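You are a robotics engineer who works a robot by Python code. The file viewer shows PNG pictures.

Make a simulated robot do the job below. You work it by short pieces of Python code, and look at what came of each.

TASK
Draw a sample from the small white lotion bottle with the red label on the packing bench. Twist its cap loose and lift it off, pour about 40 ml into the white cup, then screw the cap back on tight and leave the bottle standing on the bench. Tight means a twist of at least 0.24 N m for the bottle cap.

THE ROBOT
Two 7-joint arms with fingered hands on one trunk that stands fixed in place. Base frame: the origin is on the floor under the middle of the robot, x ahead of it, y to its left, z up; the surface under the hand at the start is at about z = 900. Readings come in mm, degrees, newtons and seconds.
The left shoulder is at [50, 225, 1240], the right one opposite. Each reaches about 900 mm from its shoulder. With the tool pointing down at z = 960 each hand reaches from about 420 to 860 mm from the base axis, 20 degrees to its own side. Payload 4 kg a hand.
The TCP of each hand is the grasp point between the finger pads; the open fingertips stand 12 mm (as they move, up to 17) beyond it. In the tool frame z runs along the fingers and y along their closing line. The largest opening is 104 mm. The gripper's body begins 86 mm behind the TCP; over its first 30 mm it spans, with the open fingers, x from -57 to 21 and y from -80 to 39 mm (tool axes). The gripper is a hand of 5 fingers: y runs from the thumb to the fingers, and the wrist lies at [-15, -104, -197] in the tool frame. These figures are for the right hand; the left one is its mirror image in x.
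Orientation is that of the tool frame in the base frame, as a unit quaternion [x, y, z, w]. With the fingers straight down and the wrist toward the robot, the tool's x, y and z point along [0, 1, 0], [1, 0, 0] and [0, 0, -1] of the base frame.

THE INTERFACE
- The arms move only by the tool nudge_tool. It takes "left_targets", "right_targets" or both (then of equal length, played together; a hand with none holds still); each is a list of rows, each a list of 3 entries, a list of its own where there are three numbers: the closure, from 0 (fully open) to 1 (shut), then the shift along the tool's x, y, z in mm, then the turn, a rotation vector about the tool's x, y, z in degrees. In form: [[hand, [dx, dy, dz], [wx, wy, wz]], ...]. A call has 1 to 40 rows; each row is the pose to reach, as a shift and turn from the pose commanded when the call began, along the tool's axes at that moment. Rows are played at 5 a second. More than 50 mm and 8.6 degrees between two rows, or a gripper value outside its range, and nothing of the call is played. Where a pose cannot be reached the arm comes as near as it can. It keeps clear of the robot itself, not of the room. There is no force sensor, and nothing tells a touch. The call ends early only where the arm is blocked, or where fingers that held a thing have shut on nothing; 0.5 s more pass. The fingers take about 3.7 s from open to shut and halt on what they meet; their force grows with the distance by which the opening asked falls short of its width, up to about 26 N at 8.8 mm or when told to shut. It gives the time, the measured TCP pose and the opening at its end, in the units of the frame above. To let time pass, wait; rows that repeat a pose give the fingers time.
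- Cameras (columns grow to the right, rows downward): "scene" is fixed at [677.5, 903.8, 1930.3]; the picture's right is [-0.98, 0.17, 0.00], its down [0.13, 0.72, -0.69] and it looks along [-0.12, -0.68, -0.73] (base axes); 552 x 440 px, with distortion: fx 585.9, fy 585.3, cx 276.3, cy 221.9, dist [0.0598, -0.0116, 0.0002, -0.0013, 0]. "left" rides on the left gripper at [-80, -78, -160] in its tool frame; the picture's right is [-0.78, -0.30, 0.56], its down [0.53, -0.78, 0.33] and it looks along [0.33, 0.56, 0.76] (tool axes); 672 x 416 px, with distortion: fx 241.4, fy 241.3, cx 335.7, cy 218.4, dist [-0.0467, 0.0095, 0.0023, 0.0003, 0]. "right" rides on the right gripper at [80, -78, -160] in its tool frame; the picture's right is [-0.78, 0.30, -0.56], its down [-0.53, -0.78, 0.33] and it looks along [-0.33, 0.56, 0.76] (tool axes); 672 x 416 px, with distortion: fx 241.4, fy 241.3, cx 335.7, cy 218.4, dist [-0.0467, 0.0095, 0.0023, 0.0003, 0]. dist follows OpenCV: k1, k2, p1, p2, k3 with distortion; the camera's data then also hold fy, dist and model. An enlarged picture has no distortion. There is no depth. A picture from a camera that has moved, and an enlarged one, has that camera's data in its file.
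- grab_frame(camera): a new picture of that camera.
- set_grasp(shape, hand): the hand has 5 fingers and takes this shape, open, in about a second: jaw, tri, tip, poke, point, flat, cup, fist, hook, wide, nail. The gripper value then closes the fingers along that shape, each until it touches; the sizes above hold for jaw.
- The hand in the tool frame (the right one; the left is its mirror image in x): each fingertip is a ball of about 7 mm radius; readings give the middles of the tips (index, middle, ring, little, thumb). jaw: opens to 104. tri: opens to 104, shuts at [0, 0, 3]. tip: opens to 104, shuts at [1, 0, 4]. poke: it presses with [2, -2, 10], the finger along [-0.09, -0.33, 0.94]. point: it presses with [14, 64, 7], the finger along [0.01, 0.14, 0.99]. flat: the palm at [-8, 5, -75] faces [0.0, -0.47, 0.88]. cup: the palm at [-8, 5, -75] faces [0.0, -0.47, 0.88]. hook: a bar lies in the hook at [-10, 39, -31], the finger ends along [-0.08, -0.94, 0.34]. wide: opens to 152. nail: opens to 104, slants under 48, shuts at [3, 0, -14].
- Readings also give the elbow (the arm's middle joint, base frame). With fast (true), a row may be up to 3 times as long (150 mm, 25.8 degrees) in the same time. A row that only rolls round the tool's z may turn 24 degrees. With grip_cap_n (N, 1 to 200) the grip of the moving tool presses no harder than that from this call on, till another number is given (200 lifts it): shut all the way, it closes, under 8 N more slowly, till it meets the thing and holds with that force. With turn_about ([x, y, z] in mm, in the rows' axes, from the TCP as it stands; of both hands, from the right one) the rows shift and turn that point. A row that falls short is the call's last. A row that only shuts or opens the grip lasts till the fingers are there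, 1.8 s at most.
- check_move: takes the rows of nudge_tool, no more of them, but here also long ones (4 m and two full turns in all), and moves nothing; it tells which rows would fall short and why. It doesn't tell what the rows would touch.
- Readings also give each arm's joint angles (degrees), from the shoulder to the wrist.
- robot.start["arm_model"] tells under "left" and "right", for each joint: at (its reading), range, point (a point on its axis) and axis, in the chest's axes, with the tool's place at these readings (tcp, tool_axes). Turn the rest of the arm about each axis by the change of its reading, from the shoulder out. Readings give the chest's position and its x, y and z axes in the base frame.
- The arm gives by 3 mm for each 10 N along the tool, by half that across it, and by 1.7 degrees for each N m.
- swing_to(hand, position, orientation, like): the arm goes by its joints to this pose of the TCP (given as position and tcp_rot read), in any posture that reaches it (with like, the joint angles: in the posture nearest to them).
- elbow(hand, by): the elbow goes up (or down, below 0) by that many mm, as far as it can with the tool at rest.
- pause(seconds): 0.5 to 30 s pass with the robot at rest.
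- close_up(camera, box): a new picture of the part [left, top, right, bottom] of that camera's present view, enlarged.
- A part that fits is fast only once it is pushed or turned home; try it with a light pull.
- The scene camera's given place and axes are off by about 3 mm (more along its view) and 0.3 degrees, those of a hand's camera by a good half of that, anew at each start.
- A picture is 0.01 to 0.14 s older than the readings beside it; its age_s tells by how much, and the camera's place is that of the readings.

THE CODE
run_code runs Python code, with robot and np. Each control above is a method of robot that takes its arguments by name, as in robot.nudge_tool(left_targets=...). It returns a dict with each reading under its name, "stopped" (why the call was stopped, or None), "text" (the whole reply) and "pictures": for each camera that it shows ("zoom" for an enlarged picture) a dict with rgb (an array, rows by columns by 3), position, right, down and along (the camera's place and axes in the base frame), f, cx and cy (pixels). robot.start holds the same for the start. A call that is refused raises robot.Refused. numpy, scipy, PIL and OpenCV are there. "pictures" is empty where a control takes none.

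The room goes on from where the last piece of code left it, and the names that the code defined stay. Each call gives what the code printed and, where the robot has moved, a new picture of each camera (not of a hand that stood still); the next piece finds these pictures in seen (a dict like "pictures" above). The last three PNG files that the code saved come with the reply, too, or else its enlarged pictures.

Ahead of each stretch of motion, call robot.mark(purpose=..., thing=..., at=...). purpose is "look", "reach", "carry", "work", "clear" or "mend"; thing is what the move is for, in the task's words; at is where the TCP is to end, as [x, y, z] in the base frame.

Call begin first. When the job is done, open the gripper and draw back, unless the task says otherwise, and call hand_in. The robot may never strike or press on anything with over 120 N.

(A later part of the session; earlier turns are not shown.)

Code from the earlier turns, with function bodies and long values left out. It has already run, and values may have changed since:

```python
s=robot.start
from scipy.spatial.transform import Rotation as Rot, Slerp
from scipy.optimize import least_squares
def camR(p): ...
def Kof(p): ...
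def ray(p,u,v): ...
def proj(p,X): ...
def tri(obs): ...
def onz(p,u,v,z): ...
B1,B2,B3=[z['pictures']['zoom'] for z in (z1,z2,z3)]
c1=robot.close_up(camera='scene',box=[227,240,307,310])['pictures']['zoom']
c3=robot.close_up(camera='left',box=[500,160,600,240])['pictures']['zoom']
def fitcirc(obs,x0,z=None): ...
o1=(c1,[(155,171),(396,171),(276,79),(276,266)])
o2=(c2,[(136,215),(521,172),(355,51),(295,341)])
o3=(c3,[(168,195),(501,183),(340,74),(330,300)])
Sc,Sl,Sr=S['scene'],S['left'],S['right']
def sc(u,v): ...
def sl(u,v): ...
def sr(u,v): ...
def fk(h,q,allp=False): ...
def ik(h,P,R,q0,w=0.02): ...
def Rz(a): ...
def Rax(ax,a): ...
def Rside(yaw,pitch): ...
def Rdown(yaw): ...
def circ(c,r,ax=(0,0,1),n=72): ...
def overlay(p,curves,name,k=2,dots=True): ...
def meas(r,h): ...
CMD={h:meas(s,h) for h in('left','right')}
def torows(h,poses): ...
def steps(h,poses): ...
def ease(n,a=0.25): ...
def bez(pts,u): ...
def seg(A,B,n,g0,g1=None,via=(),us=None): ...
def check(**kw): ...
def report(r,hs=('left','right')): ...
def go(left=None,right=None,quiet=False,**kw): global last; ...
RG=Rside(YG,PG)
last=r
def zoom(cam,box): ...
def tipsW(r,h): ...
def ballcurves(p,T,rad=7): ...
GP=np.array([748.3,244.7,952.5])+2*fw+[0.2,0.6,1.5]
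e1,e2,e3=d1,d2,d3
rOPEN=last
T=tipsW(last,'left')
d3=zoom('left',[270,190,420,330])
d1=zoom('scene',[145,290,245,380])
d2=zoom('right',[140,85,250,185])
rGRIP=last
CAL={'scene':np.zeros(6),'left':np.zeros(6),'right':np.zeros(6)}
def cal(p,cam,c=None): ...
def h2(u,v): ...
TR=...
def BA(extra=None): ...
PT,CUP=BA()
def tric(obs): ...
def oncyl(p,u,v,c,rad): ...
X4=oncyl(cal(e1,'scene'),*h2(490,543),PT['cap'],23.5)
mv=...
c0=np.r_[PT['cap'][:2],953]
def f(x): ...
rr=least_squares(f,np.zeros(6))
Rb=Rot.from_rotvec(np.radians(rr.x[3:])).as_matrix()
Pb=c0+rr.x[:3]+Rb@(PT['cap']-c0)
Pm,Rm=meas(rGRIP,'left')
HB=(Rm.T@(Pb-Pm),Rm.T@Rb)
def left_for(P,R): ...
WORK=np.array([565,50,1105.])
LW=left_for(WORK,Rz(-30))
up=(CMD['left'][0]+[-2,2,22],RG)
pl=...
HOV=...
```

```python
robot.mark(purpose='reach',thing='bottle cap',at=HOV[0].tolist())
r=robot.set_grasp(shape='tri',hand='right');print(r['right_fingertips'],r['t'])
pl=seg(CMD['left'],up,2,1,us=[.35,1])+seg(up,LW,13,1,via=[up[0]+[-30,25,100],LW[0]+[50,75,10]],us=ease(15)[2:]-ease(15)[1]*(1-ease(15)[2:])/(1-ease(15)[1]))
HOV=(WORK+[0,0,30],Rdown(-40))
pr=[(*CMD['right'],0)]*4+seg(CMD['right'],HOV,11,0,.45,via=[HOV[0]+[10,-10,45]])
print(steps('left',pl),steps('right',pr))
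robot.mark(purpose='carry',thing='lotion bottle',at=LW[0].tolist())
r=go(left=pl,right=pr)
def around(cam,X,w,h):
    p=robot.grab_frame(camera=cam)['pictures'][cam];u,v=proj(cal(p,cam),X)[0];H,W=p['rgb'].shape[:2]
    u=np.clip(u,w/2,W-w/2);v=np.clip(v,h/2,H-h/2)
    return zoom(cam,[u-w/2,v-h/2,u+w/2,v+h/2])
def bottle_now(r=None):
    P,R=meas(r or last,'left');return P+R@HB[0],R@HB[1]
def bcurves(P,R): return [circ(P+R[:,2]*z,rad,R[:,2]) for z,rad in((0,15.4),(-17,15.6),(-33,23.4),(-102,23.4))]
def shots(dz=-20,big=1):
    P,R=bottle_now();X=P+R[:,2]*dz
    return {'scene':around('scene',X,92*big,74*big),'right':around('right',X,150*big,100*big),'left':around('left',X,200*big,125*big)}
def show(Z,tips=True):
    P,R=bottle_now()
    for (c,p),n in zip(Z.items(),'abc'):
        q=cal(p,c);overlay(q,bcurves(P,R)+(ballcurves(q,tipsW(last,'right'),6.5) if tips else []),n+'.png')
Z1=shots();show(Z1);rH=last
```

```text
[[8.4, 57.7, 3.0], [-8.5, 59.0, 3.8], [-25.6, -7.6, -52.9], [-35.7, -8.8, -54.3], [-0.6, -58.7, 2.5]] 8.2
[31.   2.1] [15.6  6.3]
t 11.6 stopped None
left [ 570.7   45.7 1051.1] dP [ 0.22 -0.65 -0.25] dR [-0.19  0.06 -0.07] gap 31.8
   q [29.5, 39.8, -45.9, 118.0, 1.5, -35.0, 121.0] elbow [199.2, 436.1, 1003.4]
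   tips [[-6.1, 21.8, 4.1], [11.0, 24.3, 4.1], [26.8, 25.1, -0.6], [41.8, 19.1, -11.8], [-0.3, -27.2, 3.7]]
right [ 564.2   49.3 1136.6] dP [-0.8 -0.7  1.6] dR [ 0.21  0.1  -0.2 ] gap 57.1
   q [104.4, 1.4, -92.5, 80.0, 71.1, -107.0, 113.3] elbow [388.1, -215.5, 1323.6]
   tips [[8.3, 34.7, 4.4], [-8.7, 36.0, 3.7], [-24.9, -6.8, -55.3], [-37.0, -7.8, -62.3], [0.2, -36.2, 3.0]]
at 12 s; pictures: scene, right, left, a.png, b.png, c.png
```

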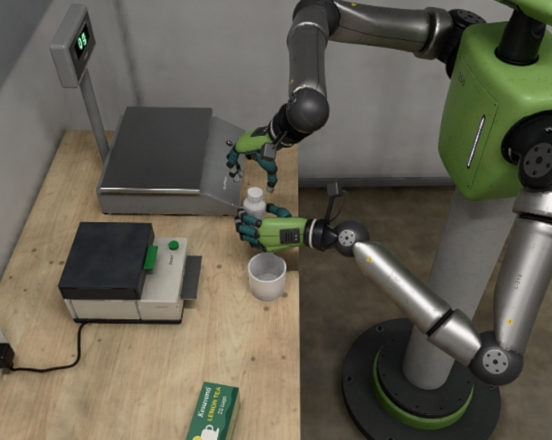

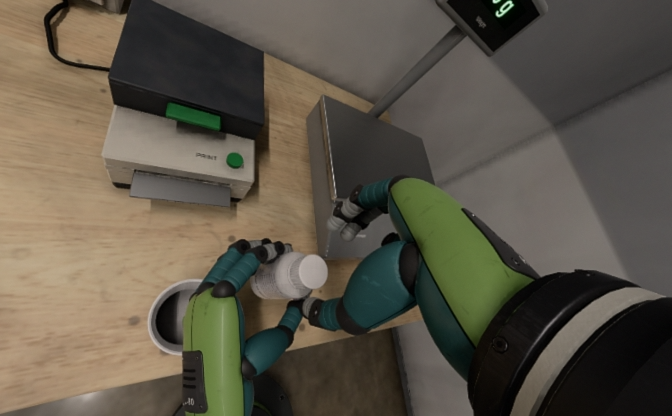

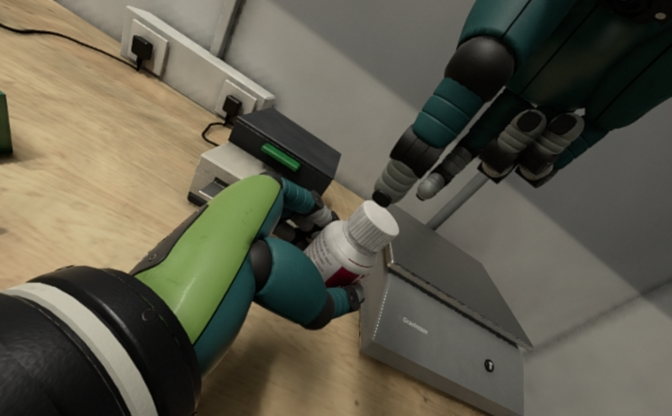

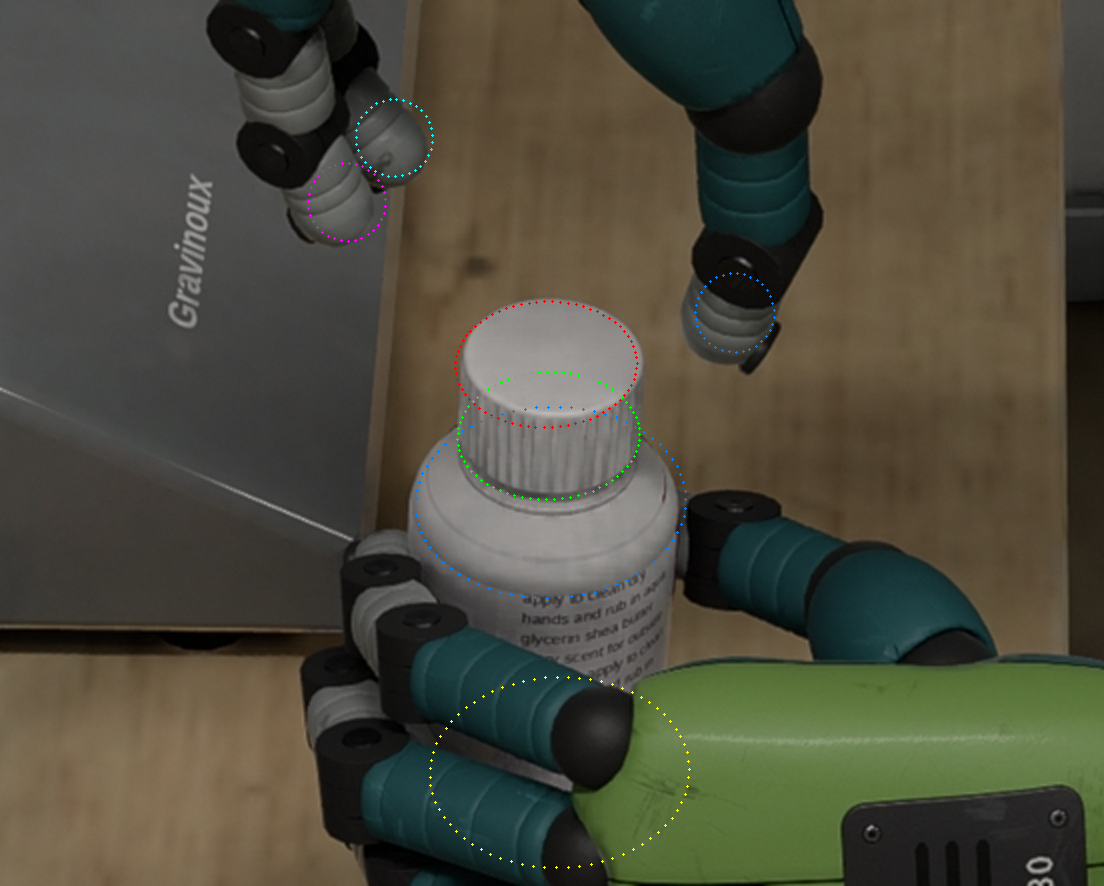

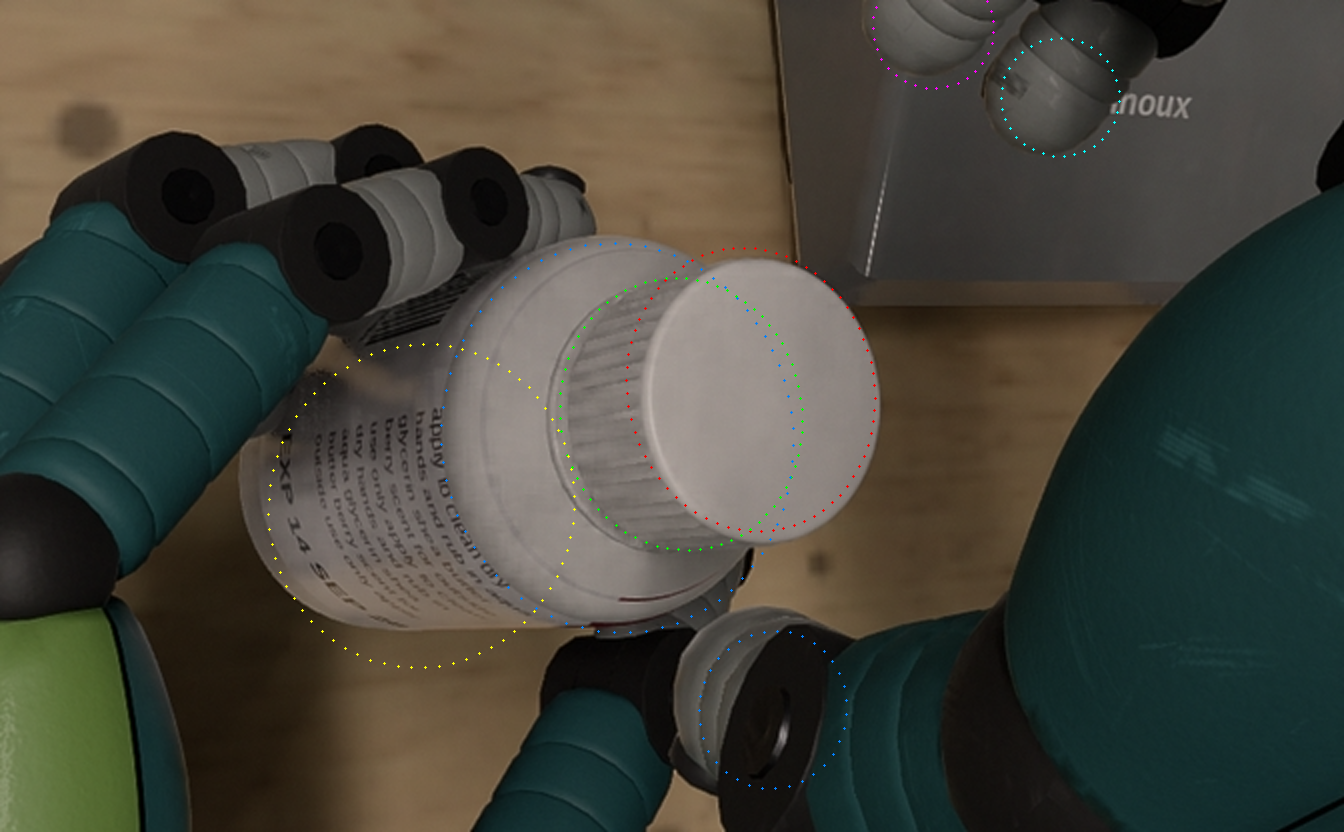

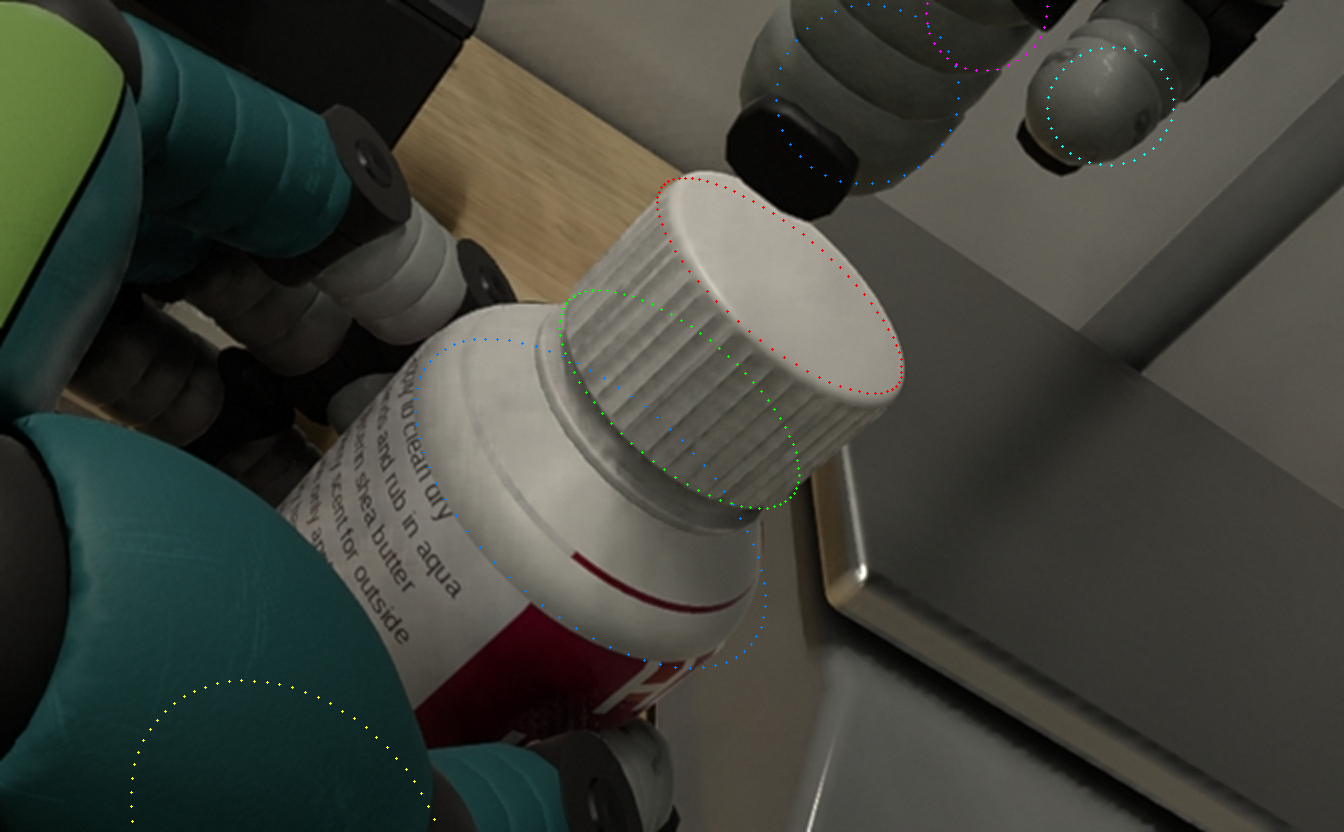

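```python
def axR(t): return Rot.from_rotvec(np.radians([t[0],t[1],0])).as_matrix()
def d_circ(o,r,c,ax,rad):
    C=circ(c,rad,ax,361)-o;D=C-np.outer(C@r,r);n=np.linalg.norm(D,axis=1);i=int(n[:-1].argmin())
    t=D[(i+1)%360]-D[(i-1)%360];t/=np.linalg.norm(t);return np.cross(t,D[i])@r
def d_sil(o,r,c,ax,rad):
    n=np.cross(r,ax);return abs((c-o)@n)/np.linalg.norm(n)-rad
def fitaxis(Z,obs,P0,R0,sg=.7,verbose=True):
    cams=list(obs);rays={c:[(k,[ray(cal(Z[c],c),*h2(*uv)) for uv in pts]) for k,pts in obs[c]] for c in cams}
    def f(x):
        ax=(R0@axR(x[3:5]))[:,2];res=[]
        for i,c in enumerate(cams):
            P=P0+x[:3]+x[5+3*i:8+3*i]
            for k,rs in rays[c]:
                for o,r in rs: res.append((d_sil(o,r,P,ax,k[1]) if k[0]=='s' else d_circ(o,r,P+ax*k[0],ax,k[1]))/.3)
        return np.r_[res,x[5:]/sg]
    r=least_squares(f,np.zeros(5+3*len(cams)),loss='soft_l1',diff_step=None,x_scale=1.)
    P=P0+r.x[:3];R=R0@axR(r.x[3:5]);off={c:r.x[5+3*i:8+3*i] for i,c in enumerate(cams)}
    if verbose: print('P',P,'axis deg',np.degrees(R[:2,2]),'off',off,'\nres mm',(r.fun[:-3*len(cams)]*.3).round(1))
    return P,R,off
TOP=(-0.5,15.3);CB=(-17,15.6);BODY=('s',23.4);BASE=(-102.5,23.4)
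obs={'scene':[(TOP,[(461,357),(643,357),(552,298),(552,416)]),(BODY,[(409,520),(682,520),(668,655)]),(CB,[(550,492)])],
'right':[(TOP,[(644,400),(880,400),(755,258),(765,545)]),(CB,[(567,420)]),(BODY,[(400,630),(560,627)]),(BASE,[(239,480),(275,580)])],
'left':[(TOP,[(700,171),(903,375),(870,404),(664,200),(745,330)]),(BODY,[(290,495),(400,370),(700,675)]),(CB,[(660,455)])]}
Pb,Rb,off=fitaxis(Z1,obs,*bottle_now())
Pm,Rm=meas(last,'left');HB=(Rm.T@(Pb-Pm),Rm.T@Rb);print(HB)
# right fingertip balls as seen
for n,o in(('idx',[('scene',Z1['scene'],*h2(333,205)),('right',Z1['right'],*h2(924,16))]),('mid',[('scene',Z1['scene'],*h2(391,147)),('right',Z1['right'],*h2(1046,92)),('left',Z1['left'],*h2(1091,102))])):
    X,e=tric(o);Pr,Rr=meas(last,'right');print(n,X,e,Rr.T@(X-Pr))
```

```text
P [ 563.77   49.39 1106.31] axis deg [-4.26 -2.06] off {'scene': array([ 0.11, -0.03,  0.08]), 'right': array([-0.06, -0.17,  0.04]), 'left': array([-0.05,  0.21, -0.12])} 
res mm [-0.4  0.1 -0.1  0.2 -0.1  0.5 -0.1 -0.2  0.2  0.   0.1 -0.2 -0.  -0.2 -0.1 -0.  -0.1  0.1  0.1  0.  -0.6  0.  -0.   0.   0.7  0.6]
(array([-51.36,   2.15, -21.61]), array([[-0.19,  0.21, -0.96],
       [ 0.62,  0.79,  0.05],
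       [ 0.76, -0.58, -0.28]]))
idx [ 598.08   32.43 1130.54] [0.4, 0.4] [ 8.97 36.79  5.94]
mid [ 586.95   20.77 1131.98] [0.1, 0.2, 0.2] [-7.11 35.81  4.48]
at 12 s; pictures: none, as the robot has not moved
```

```python
def upright(R):
    a=R[:,2];v=np.cross(a,[0,0,1]);n=np.linalg.norm(v)
    return Rot.from_rotvec(v/max(n,1e-9)*np.arctan2(n,a[2])).as_matrix()
def about(pose,dR,C,dP=(0,0,0)): return (C+dR@(pose[0]-C)+np.array(dP),dR@pose[1])
LW=about(CMD['left'],upright(Rb),Pb)
CAPP=Pb.copy()
RT=CAPP+[-1.3,-0.2,1]+[0,0,-5.5]-np.array([-.8,-.7,1.6])*.7
robot.mark(purpose='reach',thing='bottle cap',at=RT.tolist())
pl=seg(CMD['left'],LW,4,1)+[(*LW,1)];pr=seg(CMD['right'],(RT,Rdown(-40)),5,.47,.55)
r=go(left=pl,right=pr)
Z2=shots();show(Z2)
```

```text
t 13.0 stopped None
left [ 567.3   45.2 1050.8] dP [ 0.93  0.83 -0.35] dR [-0.02 -0.11  0.06] gap 31.5
   q [30.5, 40.4, -46.3, 118.9, 6.0, -37.5, 121.9] elbow [202.4, 441.5, 1009.5]
   tips [[-6.1, 21.8, 4.1], [11.0, 24.3, 4.1], [26.8, 25.1, -0.6], [42.3, 19.1, -12.6], [0.5, -26.7, 3.2]]
right [ 563.7   49.5 1102.6] dP [ 0.67 -0.18  1.91] dR [0.01 0.26 0.16] gap 47.3
   q [103.7, 1.5, -97.2, 81.8, 72.0, -103.0, 116.4] elbow [390.7, -215.3, 1321.2]
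   tips [[8.9, 30.9, 3.4], [-9.8, 30.2, 4.0], [-24.9, -6.8, -55.3], [-35.2, -8.1, -62.0], [0.4, -30.5, 2.9]]
at 13 s; pictures: scene, right, left, a.png, b.png, c.png
```

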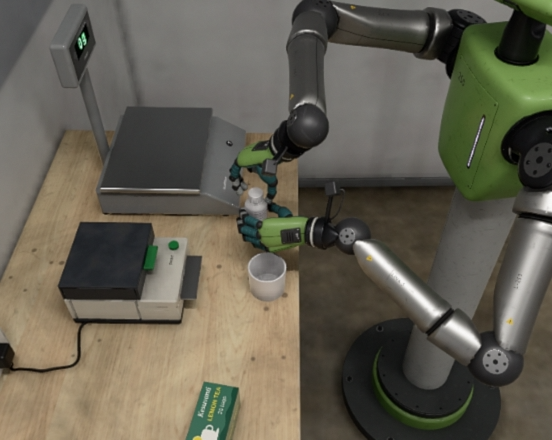

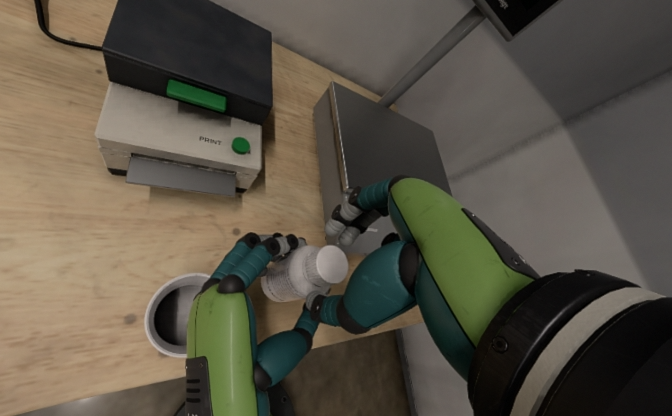

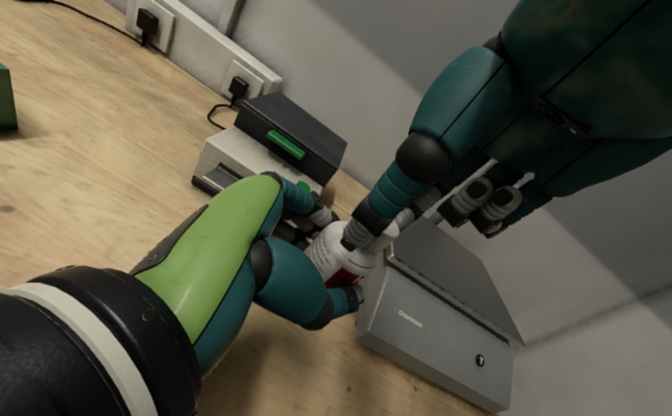

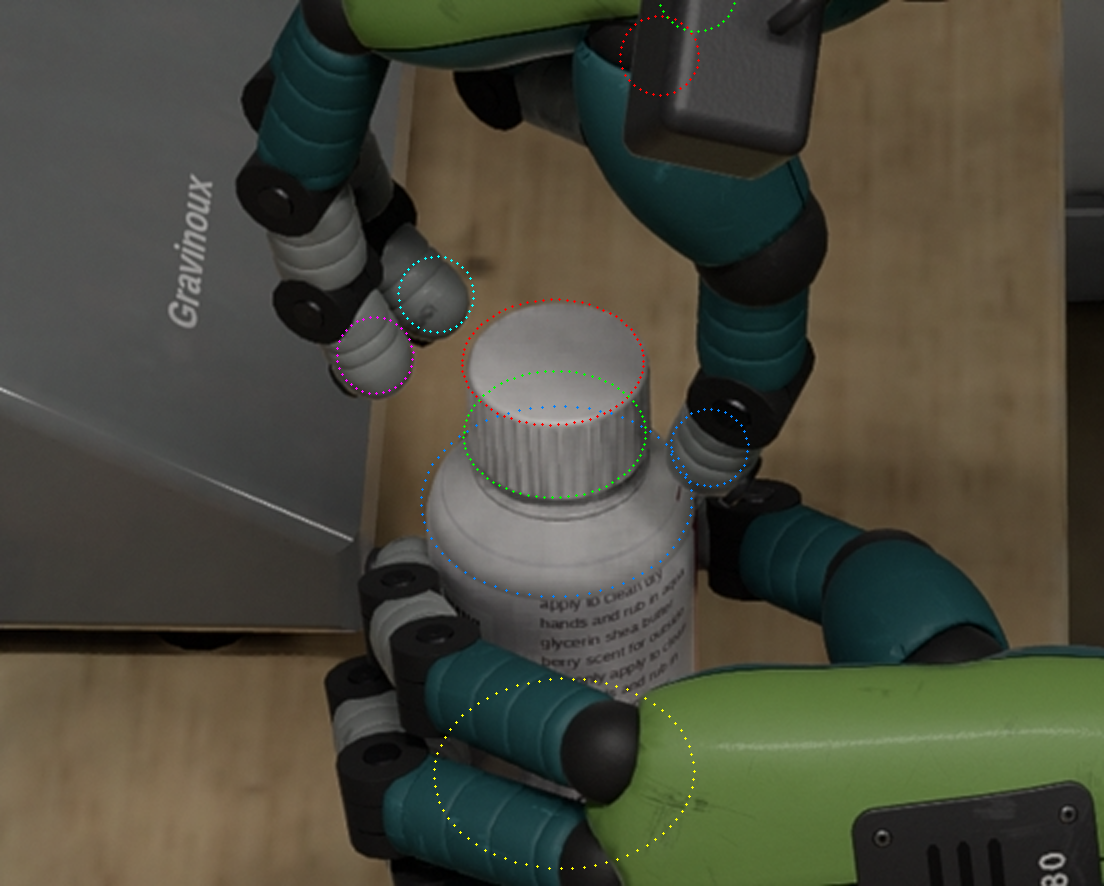

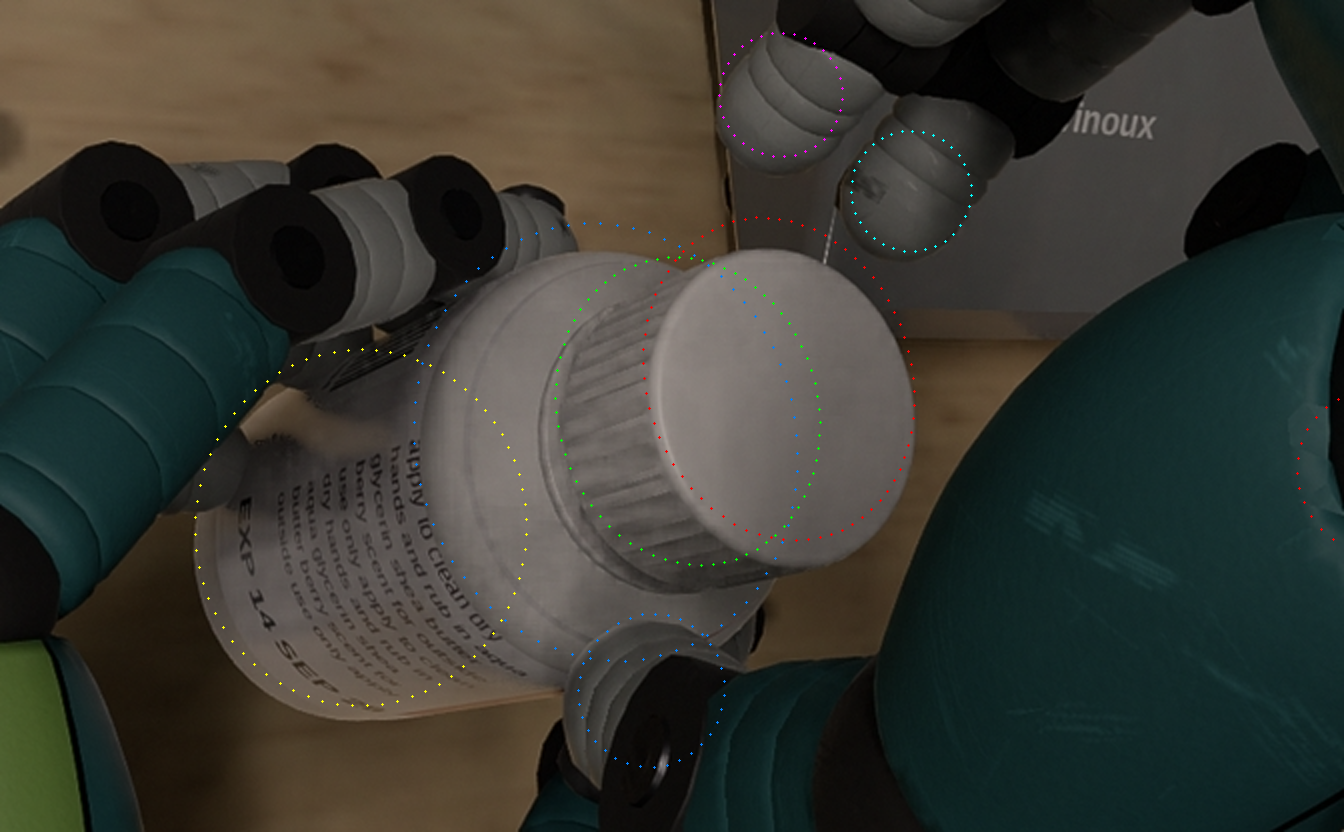

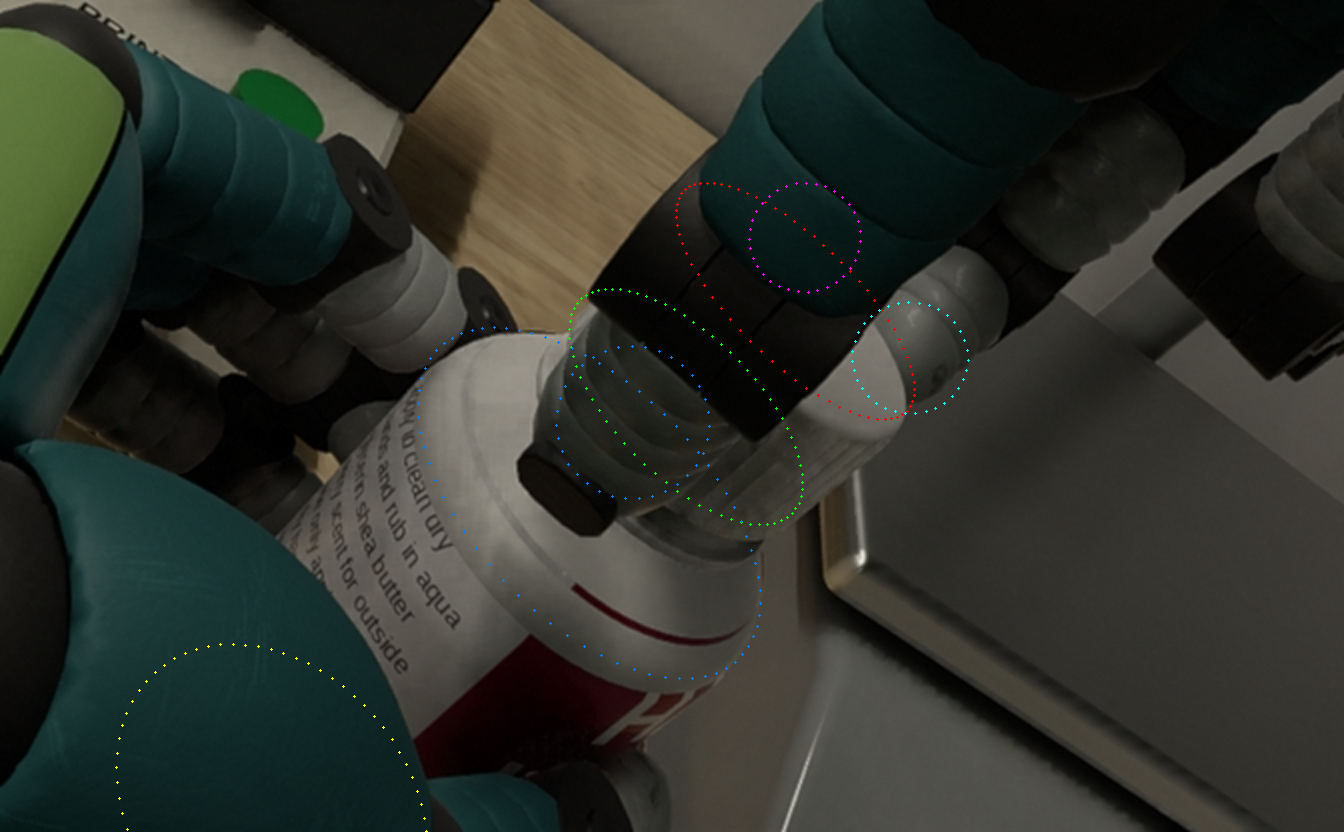

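```python
def camtool(p,pose):
    P,R=pose;return R.T@(p['position']-P),np.degrees(Rot.from_matrix(camR(p)@R).as_rotvec())
for nm,p,r_,c_ in(('start',Sl,s,None),('open',e3,rOPEN,(GP,RG)),('grip',d3,rGRIP,(GP,RG)),('H',Z1['left'],rH,None),('now',Z2['left'],last,CMD['left'])):
    print('L',nm,camtool(p,meas(r_,'left')),camtool(p,c_) if c_ else '', 'fk',camtool(p,fk('left',r_['left_joint angles']))[0])
for nm,p,r_,c_ in(('start',Sr,s,None),('open',e2,rOPEN,None),('H',Z1['right'],rH,HOV),('now',Z2['right'],last,CMD['right'])):
    print('R',nm,camtool(p,meas(r_,'right')),camtool(p,c_) if c_ else '','fk',camtool(p,fk('right',r_['right_joint angles']))[0])
obs={'scene':[(TOP,[(467,361),(648,361),(557,299),(557,423)]),(BODY,[(426,520),(694,560),(695,650)]),(CB,[(555,499)])],
'right':[(TOP,[(651,400),(914,415),(775,249),(795,569)]),(CB,[(560,440),(700,591)]),(BODY,[(400,717),(555,700)]),(BASE,[(196,560),(250,675)])],
'left':[(TOP,[(905,405),(872,438)]),(BODY,[(290,522),(400,395),(700,703)]),(CB,[(745,541)])]}
Pb2,Rb2,off=fitaxis(Z2,obs,*bottle_now())
```

```text
L start (array([ -77.71,  -75.85, -159.1 ]), array([ 38.6 ,  38.49, 143.88]))  fk [ -78.94  -77.61 -159.89]
L open (array([ -79.67,  -78.44, -160.55]), array([ 38.66,  38.41, 143.54])) (array([ -79.29,  -77.43, -159.77]), array([ 38.65,  38.36, 143.65])) fk [ -80.29  -77.64 -160.31]
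L grip (array([ -79.82,  -78.58, -160.45]), array([ 38.72,  38.52, 143.54])) (array([ -79.57,  -77.5 , -159.9 ]), array([ 38.68,  38.39, 143.57])) fk [ -80.1   -77.38 -160.53]
L H (array([ -80.7 ,  -77.94, -160.86]), array([ 38.69,  38.53, 143.64]))  fk [ -80.61  -77.51 -161.32]
L now (array([ -79.95,  -77.8 , -159.64]), array([ 38.74,  38.39, 143.54])) (array([ -79.17,  -77.01, -159.88]), array([ 38.67,  38.54, 143.48])) fk [ -80.12  -77.21 -160.2 ]
R start (array([  80.96,  -77.74, -159.9 ]), array([  38.65,  -38.4 , -143.73]))  fk [  80.25  -77.18 -159.99]
R open (array([  81.06,  -77.71, -159.9 ]), array([  38.66,  -38.4 , -143.73]))  fk [  80.34  -77.15 -159.99]
R H (array([  81.32,  -77.72, -159.28]), array([  38.75,  -38.53, -143.54])) (array([  80.27,  -77.02, -161.3 ]), array([  38.66,  -38.26, -143.81])) fk [  80.45  -77.19 -159.76]
R now (array([  79.22,  -78.49, -159.25]), array([  38.6 ,  -38.42, -143.9 ])) (array([  79.75,  -77.53, -161.21]), array([  38.64,  -38.14, -143.71])) fk [  79.82  -77.97 -160.37]
P [ 562.44   50.57 1105.69] axis deg [-0.56 -0.22] off {'scene': array([ 0.91, -0.39,  0.33]), 'right': array([-0.87, -0.02, -0.07]), 'left': array([-0.01,  0.42, -0.25])} 
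res mm [-0.1 -0.  -0.2  0.2 -0.1 -0.2  0.  -0.6  0.3  0.1  0.1  0.1 -0.1  0.  -0.1  0.4 -0.1  0.1  0.1  0.1 -0.1  0.2  0.2 -0. ]
at 13 s; pictures: none, as the robot has not moved
```

```python
MNT={'right':(np.array([80.2,-77.6,-160.]),Rot.from_rotvec(np.radians([38.67,-38.43,-143.66])).as_matrix()),
     'left':(np.array([-80.2,-77.6,-160.]),Rot.from_rotvec(np.radians([38.67,38.43,143.66])).as_matrix())}
def best(r,h,p):
    a=meas(r,h);b=fk(h,r[h+'_joint angles']);Rc=camR(p).T@MNT[h][1]
    R=Rot.from_matrix([a[1],b[1],Rc]).mean().as_matrix()
    return (a[0]+b[0]+p['position']-R@MNT[h][0])/3,R
def fix(Z,r):
    out={};B={}
    for c,p in Z.items():
        q=dict(p)
        if c!='scene':
            P,R=best(r,c,p);B[c]=(P,R);q['position']=P+R@MNT[c][0];q['right'],q['down'],q['along']=MNT[c][1]@R.T
        out[c]=q
    return out,B
Z2f,B2_=fix(Z2,last);r2=last
for h in B2_: print(h,B2_[h][0],B2_[h][0]-CMD[h][0],np.degrees(Rot.from_matrix(B2_[h][1]@CMD[h][1].T).as_rotvec()))
Pb2,Rb2,off=fitaxis(Z2f,obs,*bottle_now())
Pr,Rr=B2_['right'];print('cap in right',Rr.T@(Pb2-Pr))
for n,o in(('idx',[('scene',Z2f['scene'],*h2(371,358)),('right',Z2f['right'],*h2(780,109))]),('mid',[('scene',Z2f['scene'],*h2(430,300)),('right',Z2f['right'],*h2(902,197))])):
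    X,e=tric(o);print(n,X,e,Rr.T@(X-Pr))
o,rv=ray(cal(Z2f['right'],'right'),*h2(645,700));o=Rr.T@(o-Pr);rv=Rr.T@rv;print('thumb',o+rv*(4-o[2])/rv[2])
```

```text
right [ 562.91   49.47 1101.92] [-0.12 -0.2   1.24] [0.06 0.2  0.02]
left [ 567.05   44.95 1050.38] [ 0.68  0.58 -0.77] [ 0.06 -0.1   0.03]
P [ 562.65   50.34 1105.65] axis deg [-0.55 -0.21] off {'scene': array([ 0.69, -0.3 ,  0.26]), 'right': array([-0.4 , -0.07,  0.02]), 'left': array([-0.14,  0.4 , -0.28])} 
res mm [-0.1 -0.  -0.2  0.2 -0.1 -0.2  0.  -0.6  0.3  0.1  0.1  0.1 -0.1  0.  -0.1  0.4 -0.1  0.1  0.1  0.1 -0.1  0.2  0.2 -0.1]
cap in right [ 0.49 -0.77 -3.72]
idx [ 593.32   33.85 1095.56] [0.3, 0.3] [ 7.57 33.36  6.24]
mid [ 581.39   21.17 1095.69] [0.2, 0.2] [-9.81 32.37  6.13]
thumb [  0.38 -29.79   4.  ]
at 13 s; pictures: none, as the robot has not moved
```

```python
Pl,Rl=B2_['left'];HB=(Rl.T@(Pb2-Pl),Rl.T@Rb2)
RT=CMD['right'][0]+CMD['right'][1]@[0.3,-2.3,0]
r=go(right=[(RT,Rdown(-40),.62),(RT,Rdown(-40),1.)]);report(r,('left',))
Z3=shots();r3=last
for (c,p),n in zip(Z3.items(),'abc'): overlay(p,[],n+'.png')
```

```text
t 15.1 stopped None
right [ 560.8   51.7 1100.2] dP [-0.66  0.32 -0.49] dR [ 0.06  0.15 -0.1 ] gap 21.7
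   q [103.6, 1.4, -97.1, 82.0, 72.0, -103.2, 116.7] elbow [388.8, -213.4, 1321.8]
   tips [[8.9, 17.7, 3.8], [-8.7, 18.3, 4.5], [-24.5, -6.2, -61.6], [-35.7, -8.6, -66.6], [0.4, -17.7, 3.5]]
t 15.1 stopped None
left [ 567.5   45.2 1050.8] dP [ 1.13  0.83 -0.35] dR [0.26 0.   0.02] gap 31.6
   q [30.6, 40.4, -46.4, 118.9, 6.1, -37.6, 121.9] elbow [203.6, 439.9, 1009.8]
   tips [[-6.1, 21.8, 4.1], [11.0, 24.3, 4.1], [26.8, 25.1, -0.6], [42.3, 19.1, -12.6], [0.5, -26.7, 3.2]]
at 15 s; pictures: scene, right, a.png, b.png, c.png
```

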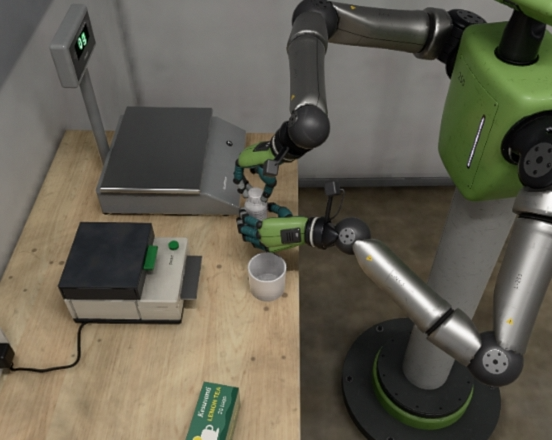

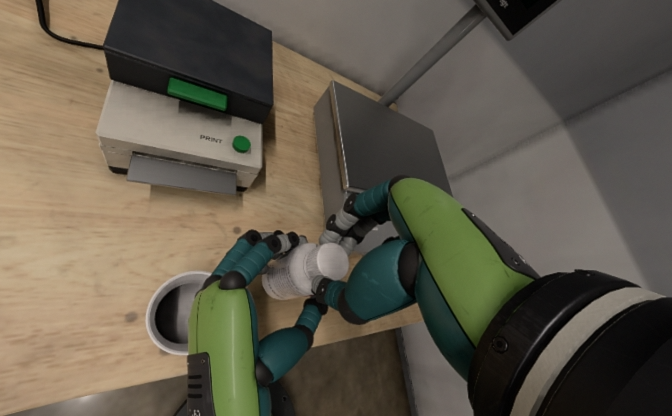

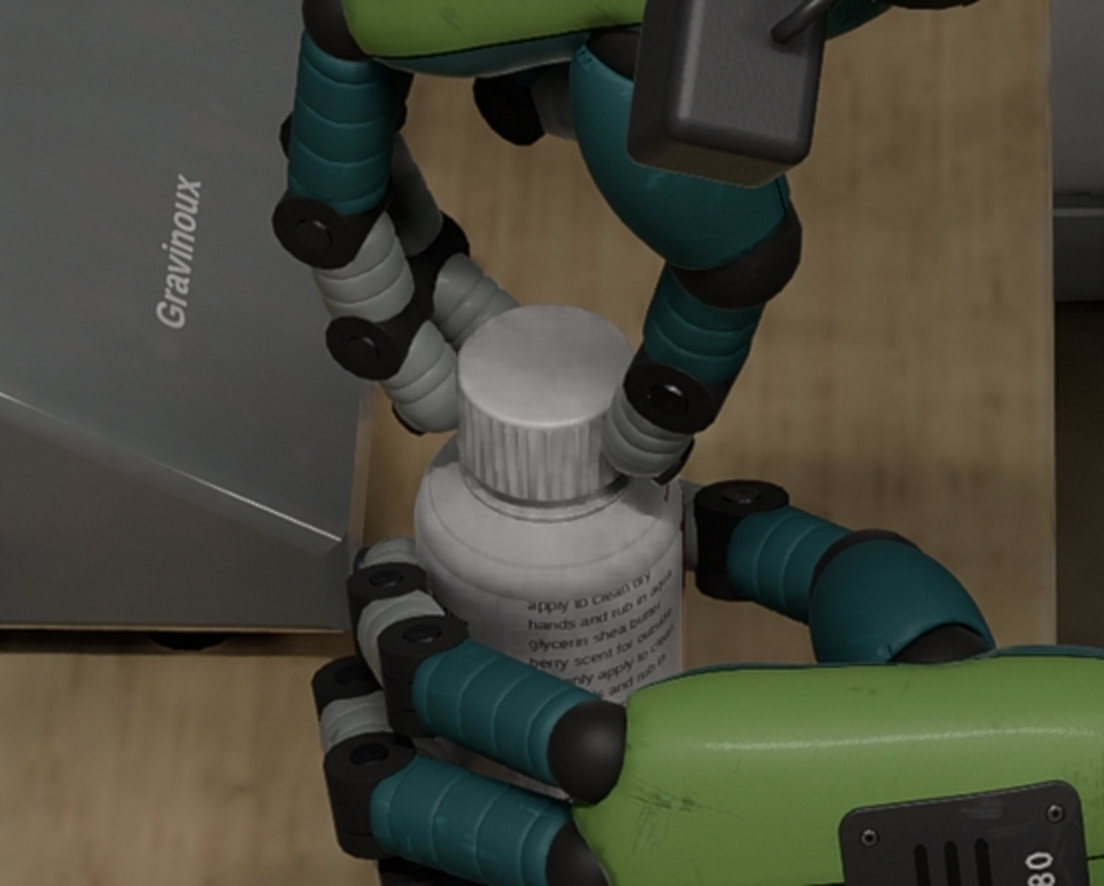

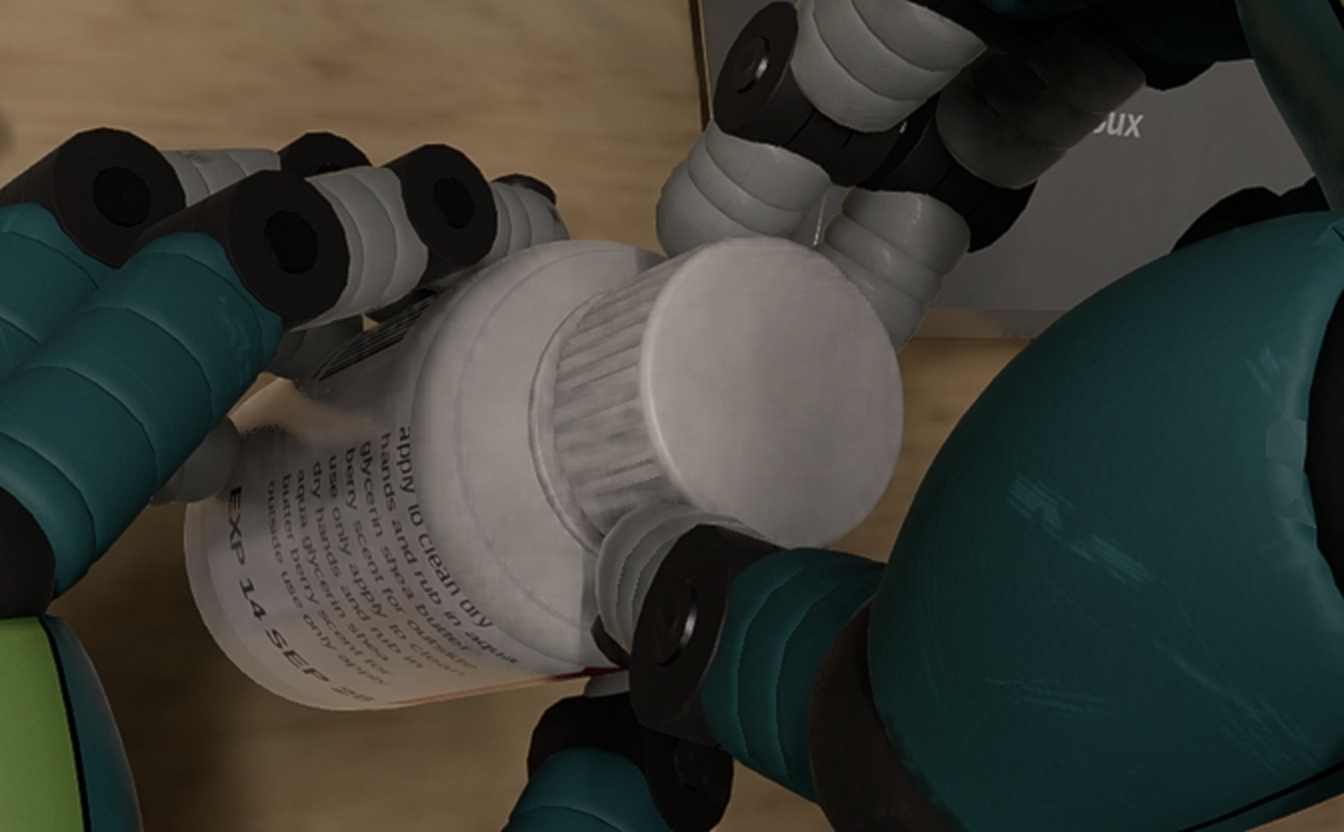

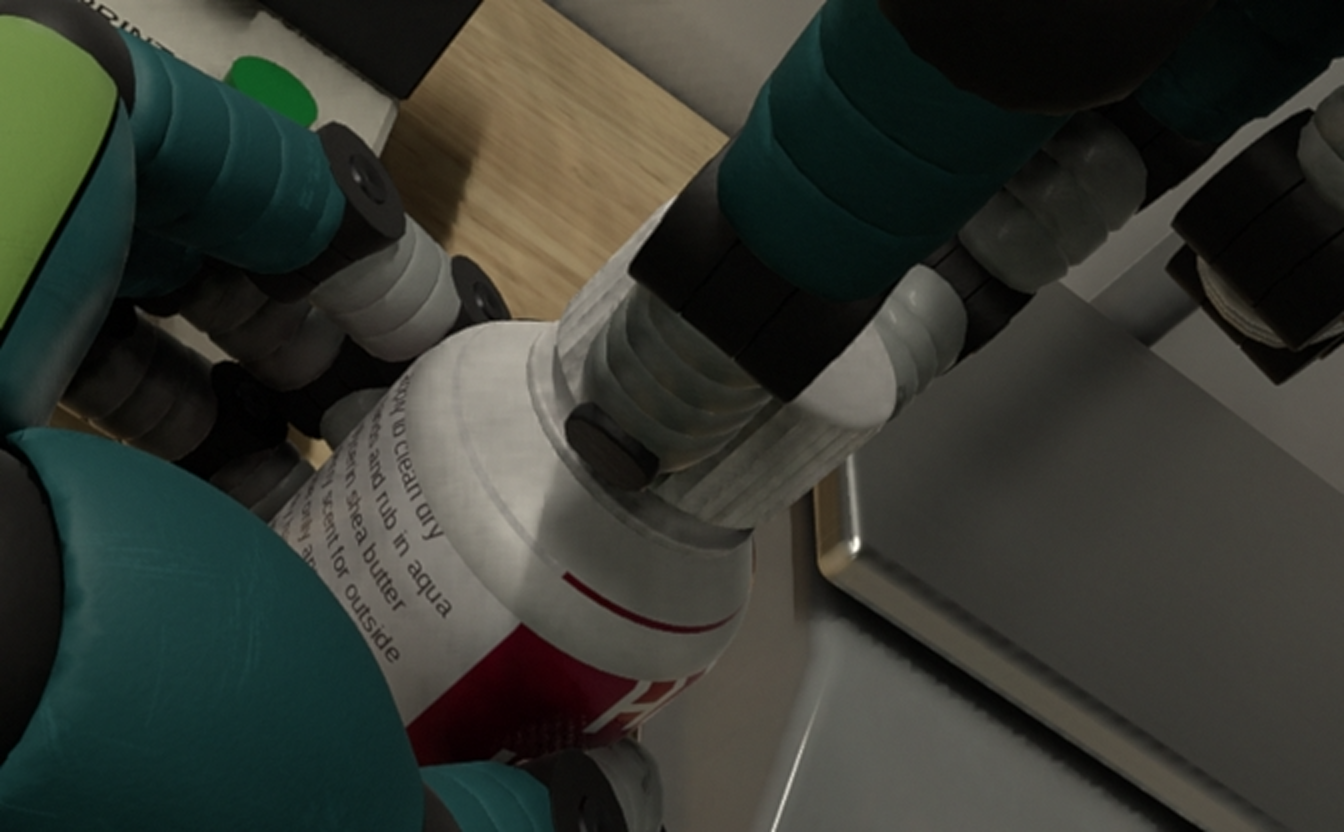

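```python
CT=np.array([0.1,1.2,0])
def twist(ang,n,g,dz=0,us=None,start=None):
    A=start or CMD['right'];C=A[0]+A[1]@CT
    return [(*about(A,Rz(ang*u),C,[0,0,dz*u]),g) for u in (ease(n) if us is None else us)]
BOX={'scene':[208,161,300,235],'right':[248,218,398,318],'left':[260,175,460,300]}
def shots2(save=True):
    Z={c:zoom(c,b) for c,b in BOX.items()}
    if save:
        for (c,p),n in zip(Z.items(),'abc'): overlay(p,[],n+'.png')
    return Z
Z3=shots2(False)
robot.mark(purpose='work',thing='bottle cap',at=RT.tolist())
r=go(right=twist(40,7,1,0.3));report(r,('left',))
Z4=shots2();r4=last
```

```text
t 17.0 stopped None
right [ 560.1   52.6 1100.6] dP [-1.14  2.01 -0.39] dR [0.08 0.08 0.  ] gap 19.8
   q [103.4, 13.2, -96.0, 95.5, 66.0, -81.4, 85.4] elbow [383.8, -284.4, 1317.6]
   tips [[10.3, 18.5, 3.5], [-10.1, 17.3, 3.5], [-24.8, -3.7, -65.5], [-36.9, -6.4, -71.5], [3.5, -18.4, 2.0]]
t 17.0 stopped None
left [ 567.1   40.8 1049.4] dP [ 0.73 -3.57 -1.75] dR [ 0.36 -0.18  0.17] gap 27.3
   q [30.7, 39.8, -46.4, 119.0, 5.5, -38.3, 121.7] elbow [204.3, 440.7, 1006.8]
   tips [[-5.4, 16.0, 3.1], [9.6, 18.2, 3.5], [26.8, 20.7, -0.6], [44.8, 20.1, -13.0], [0.4, -21.8, 2.3]]
at 17 s; pictures: scene, right, left, a.png, b.png, c.png
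```

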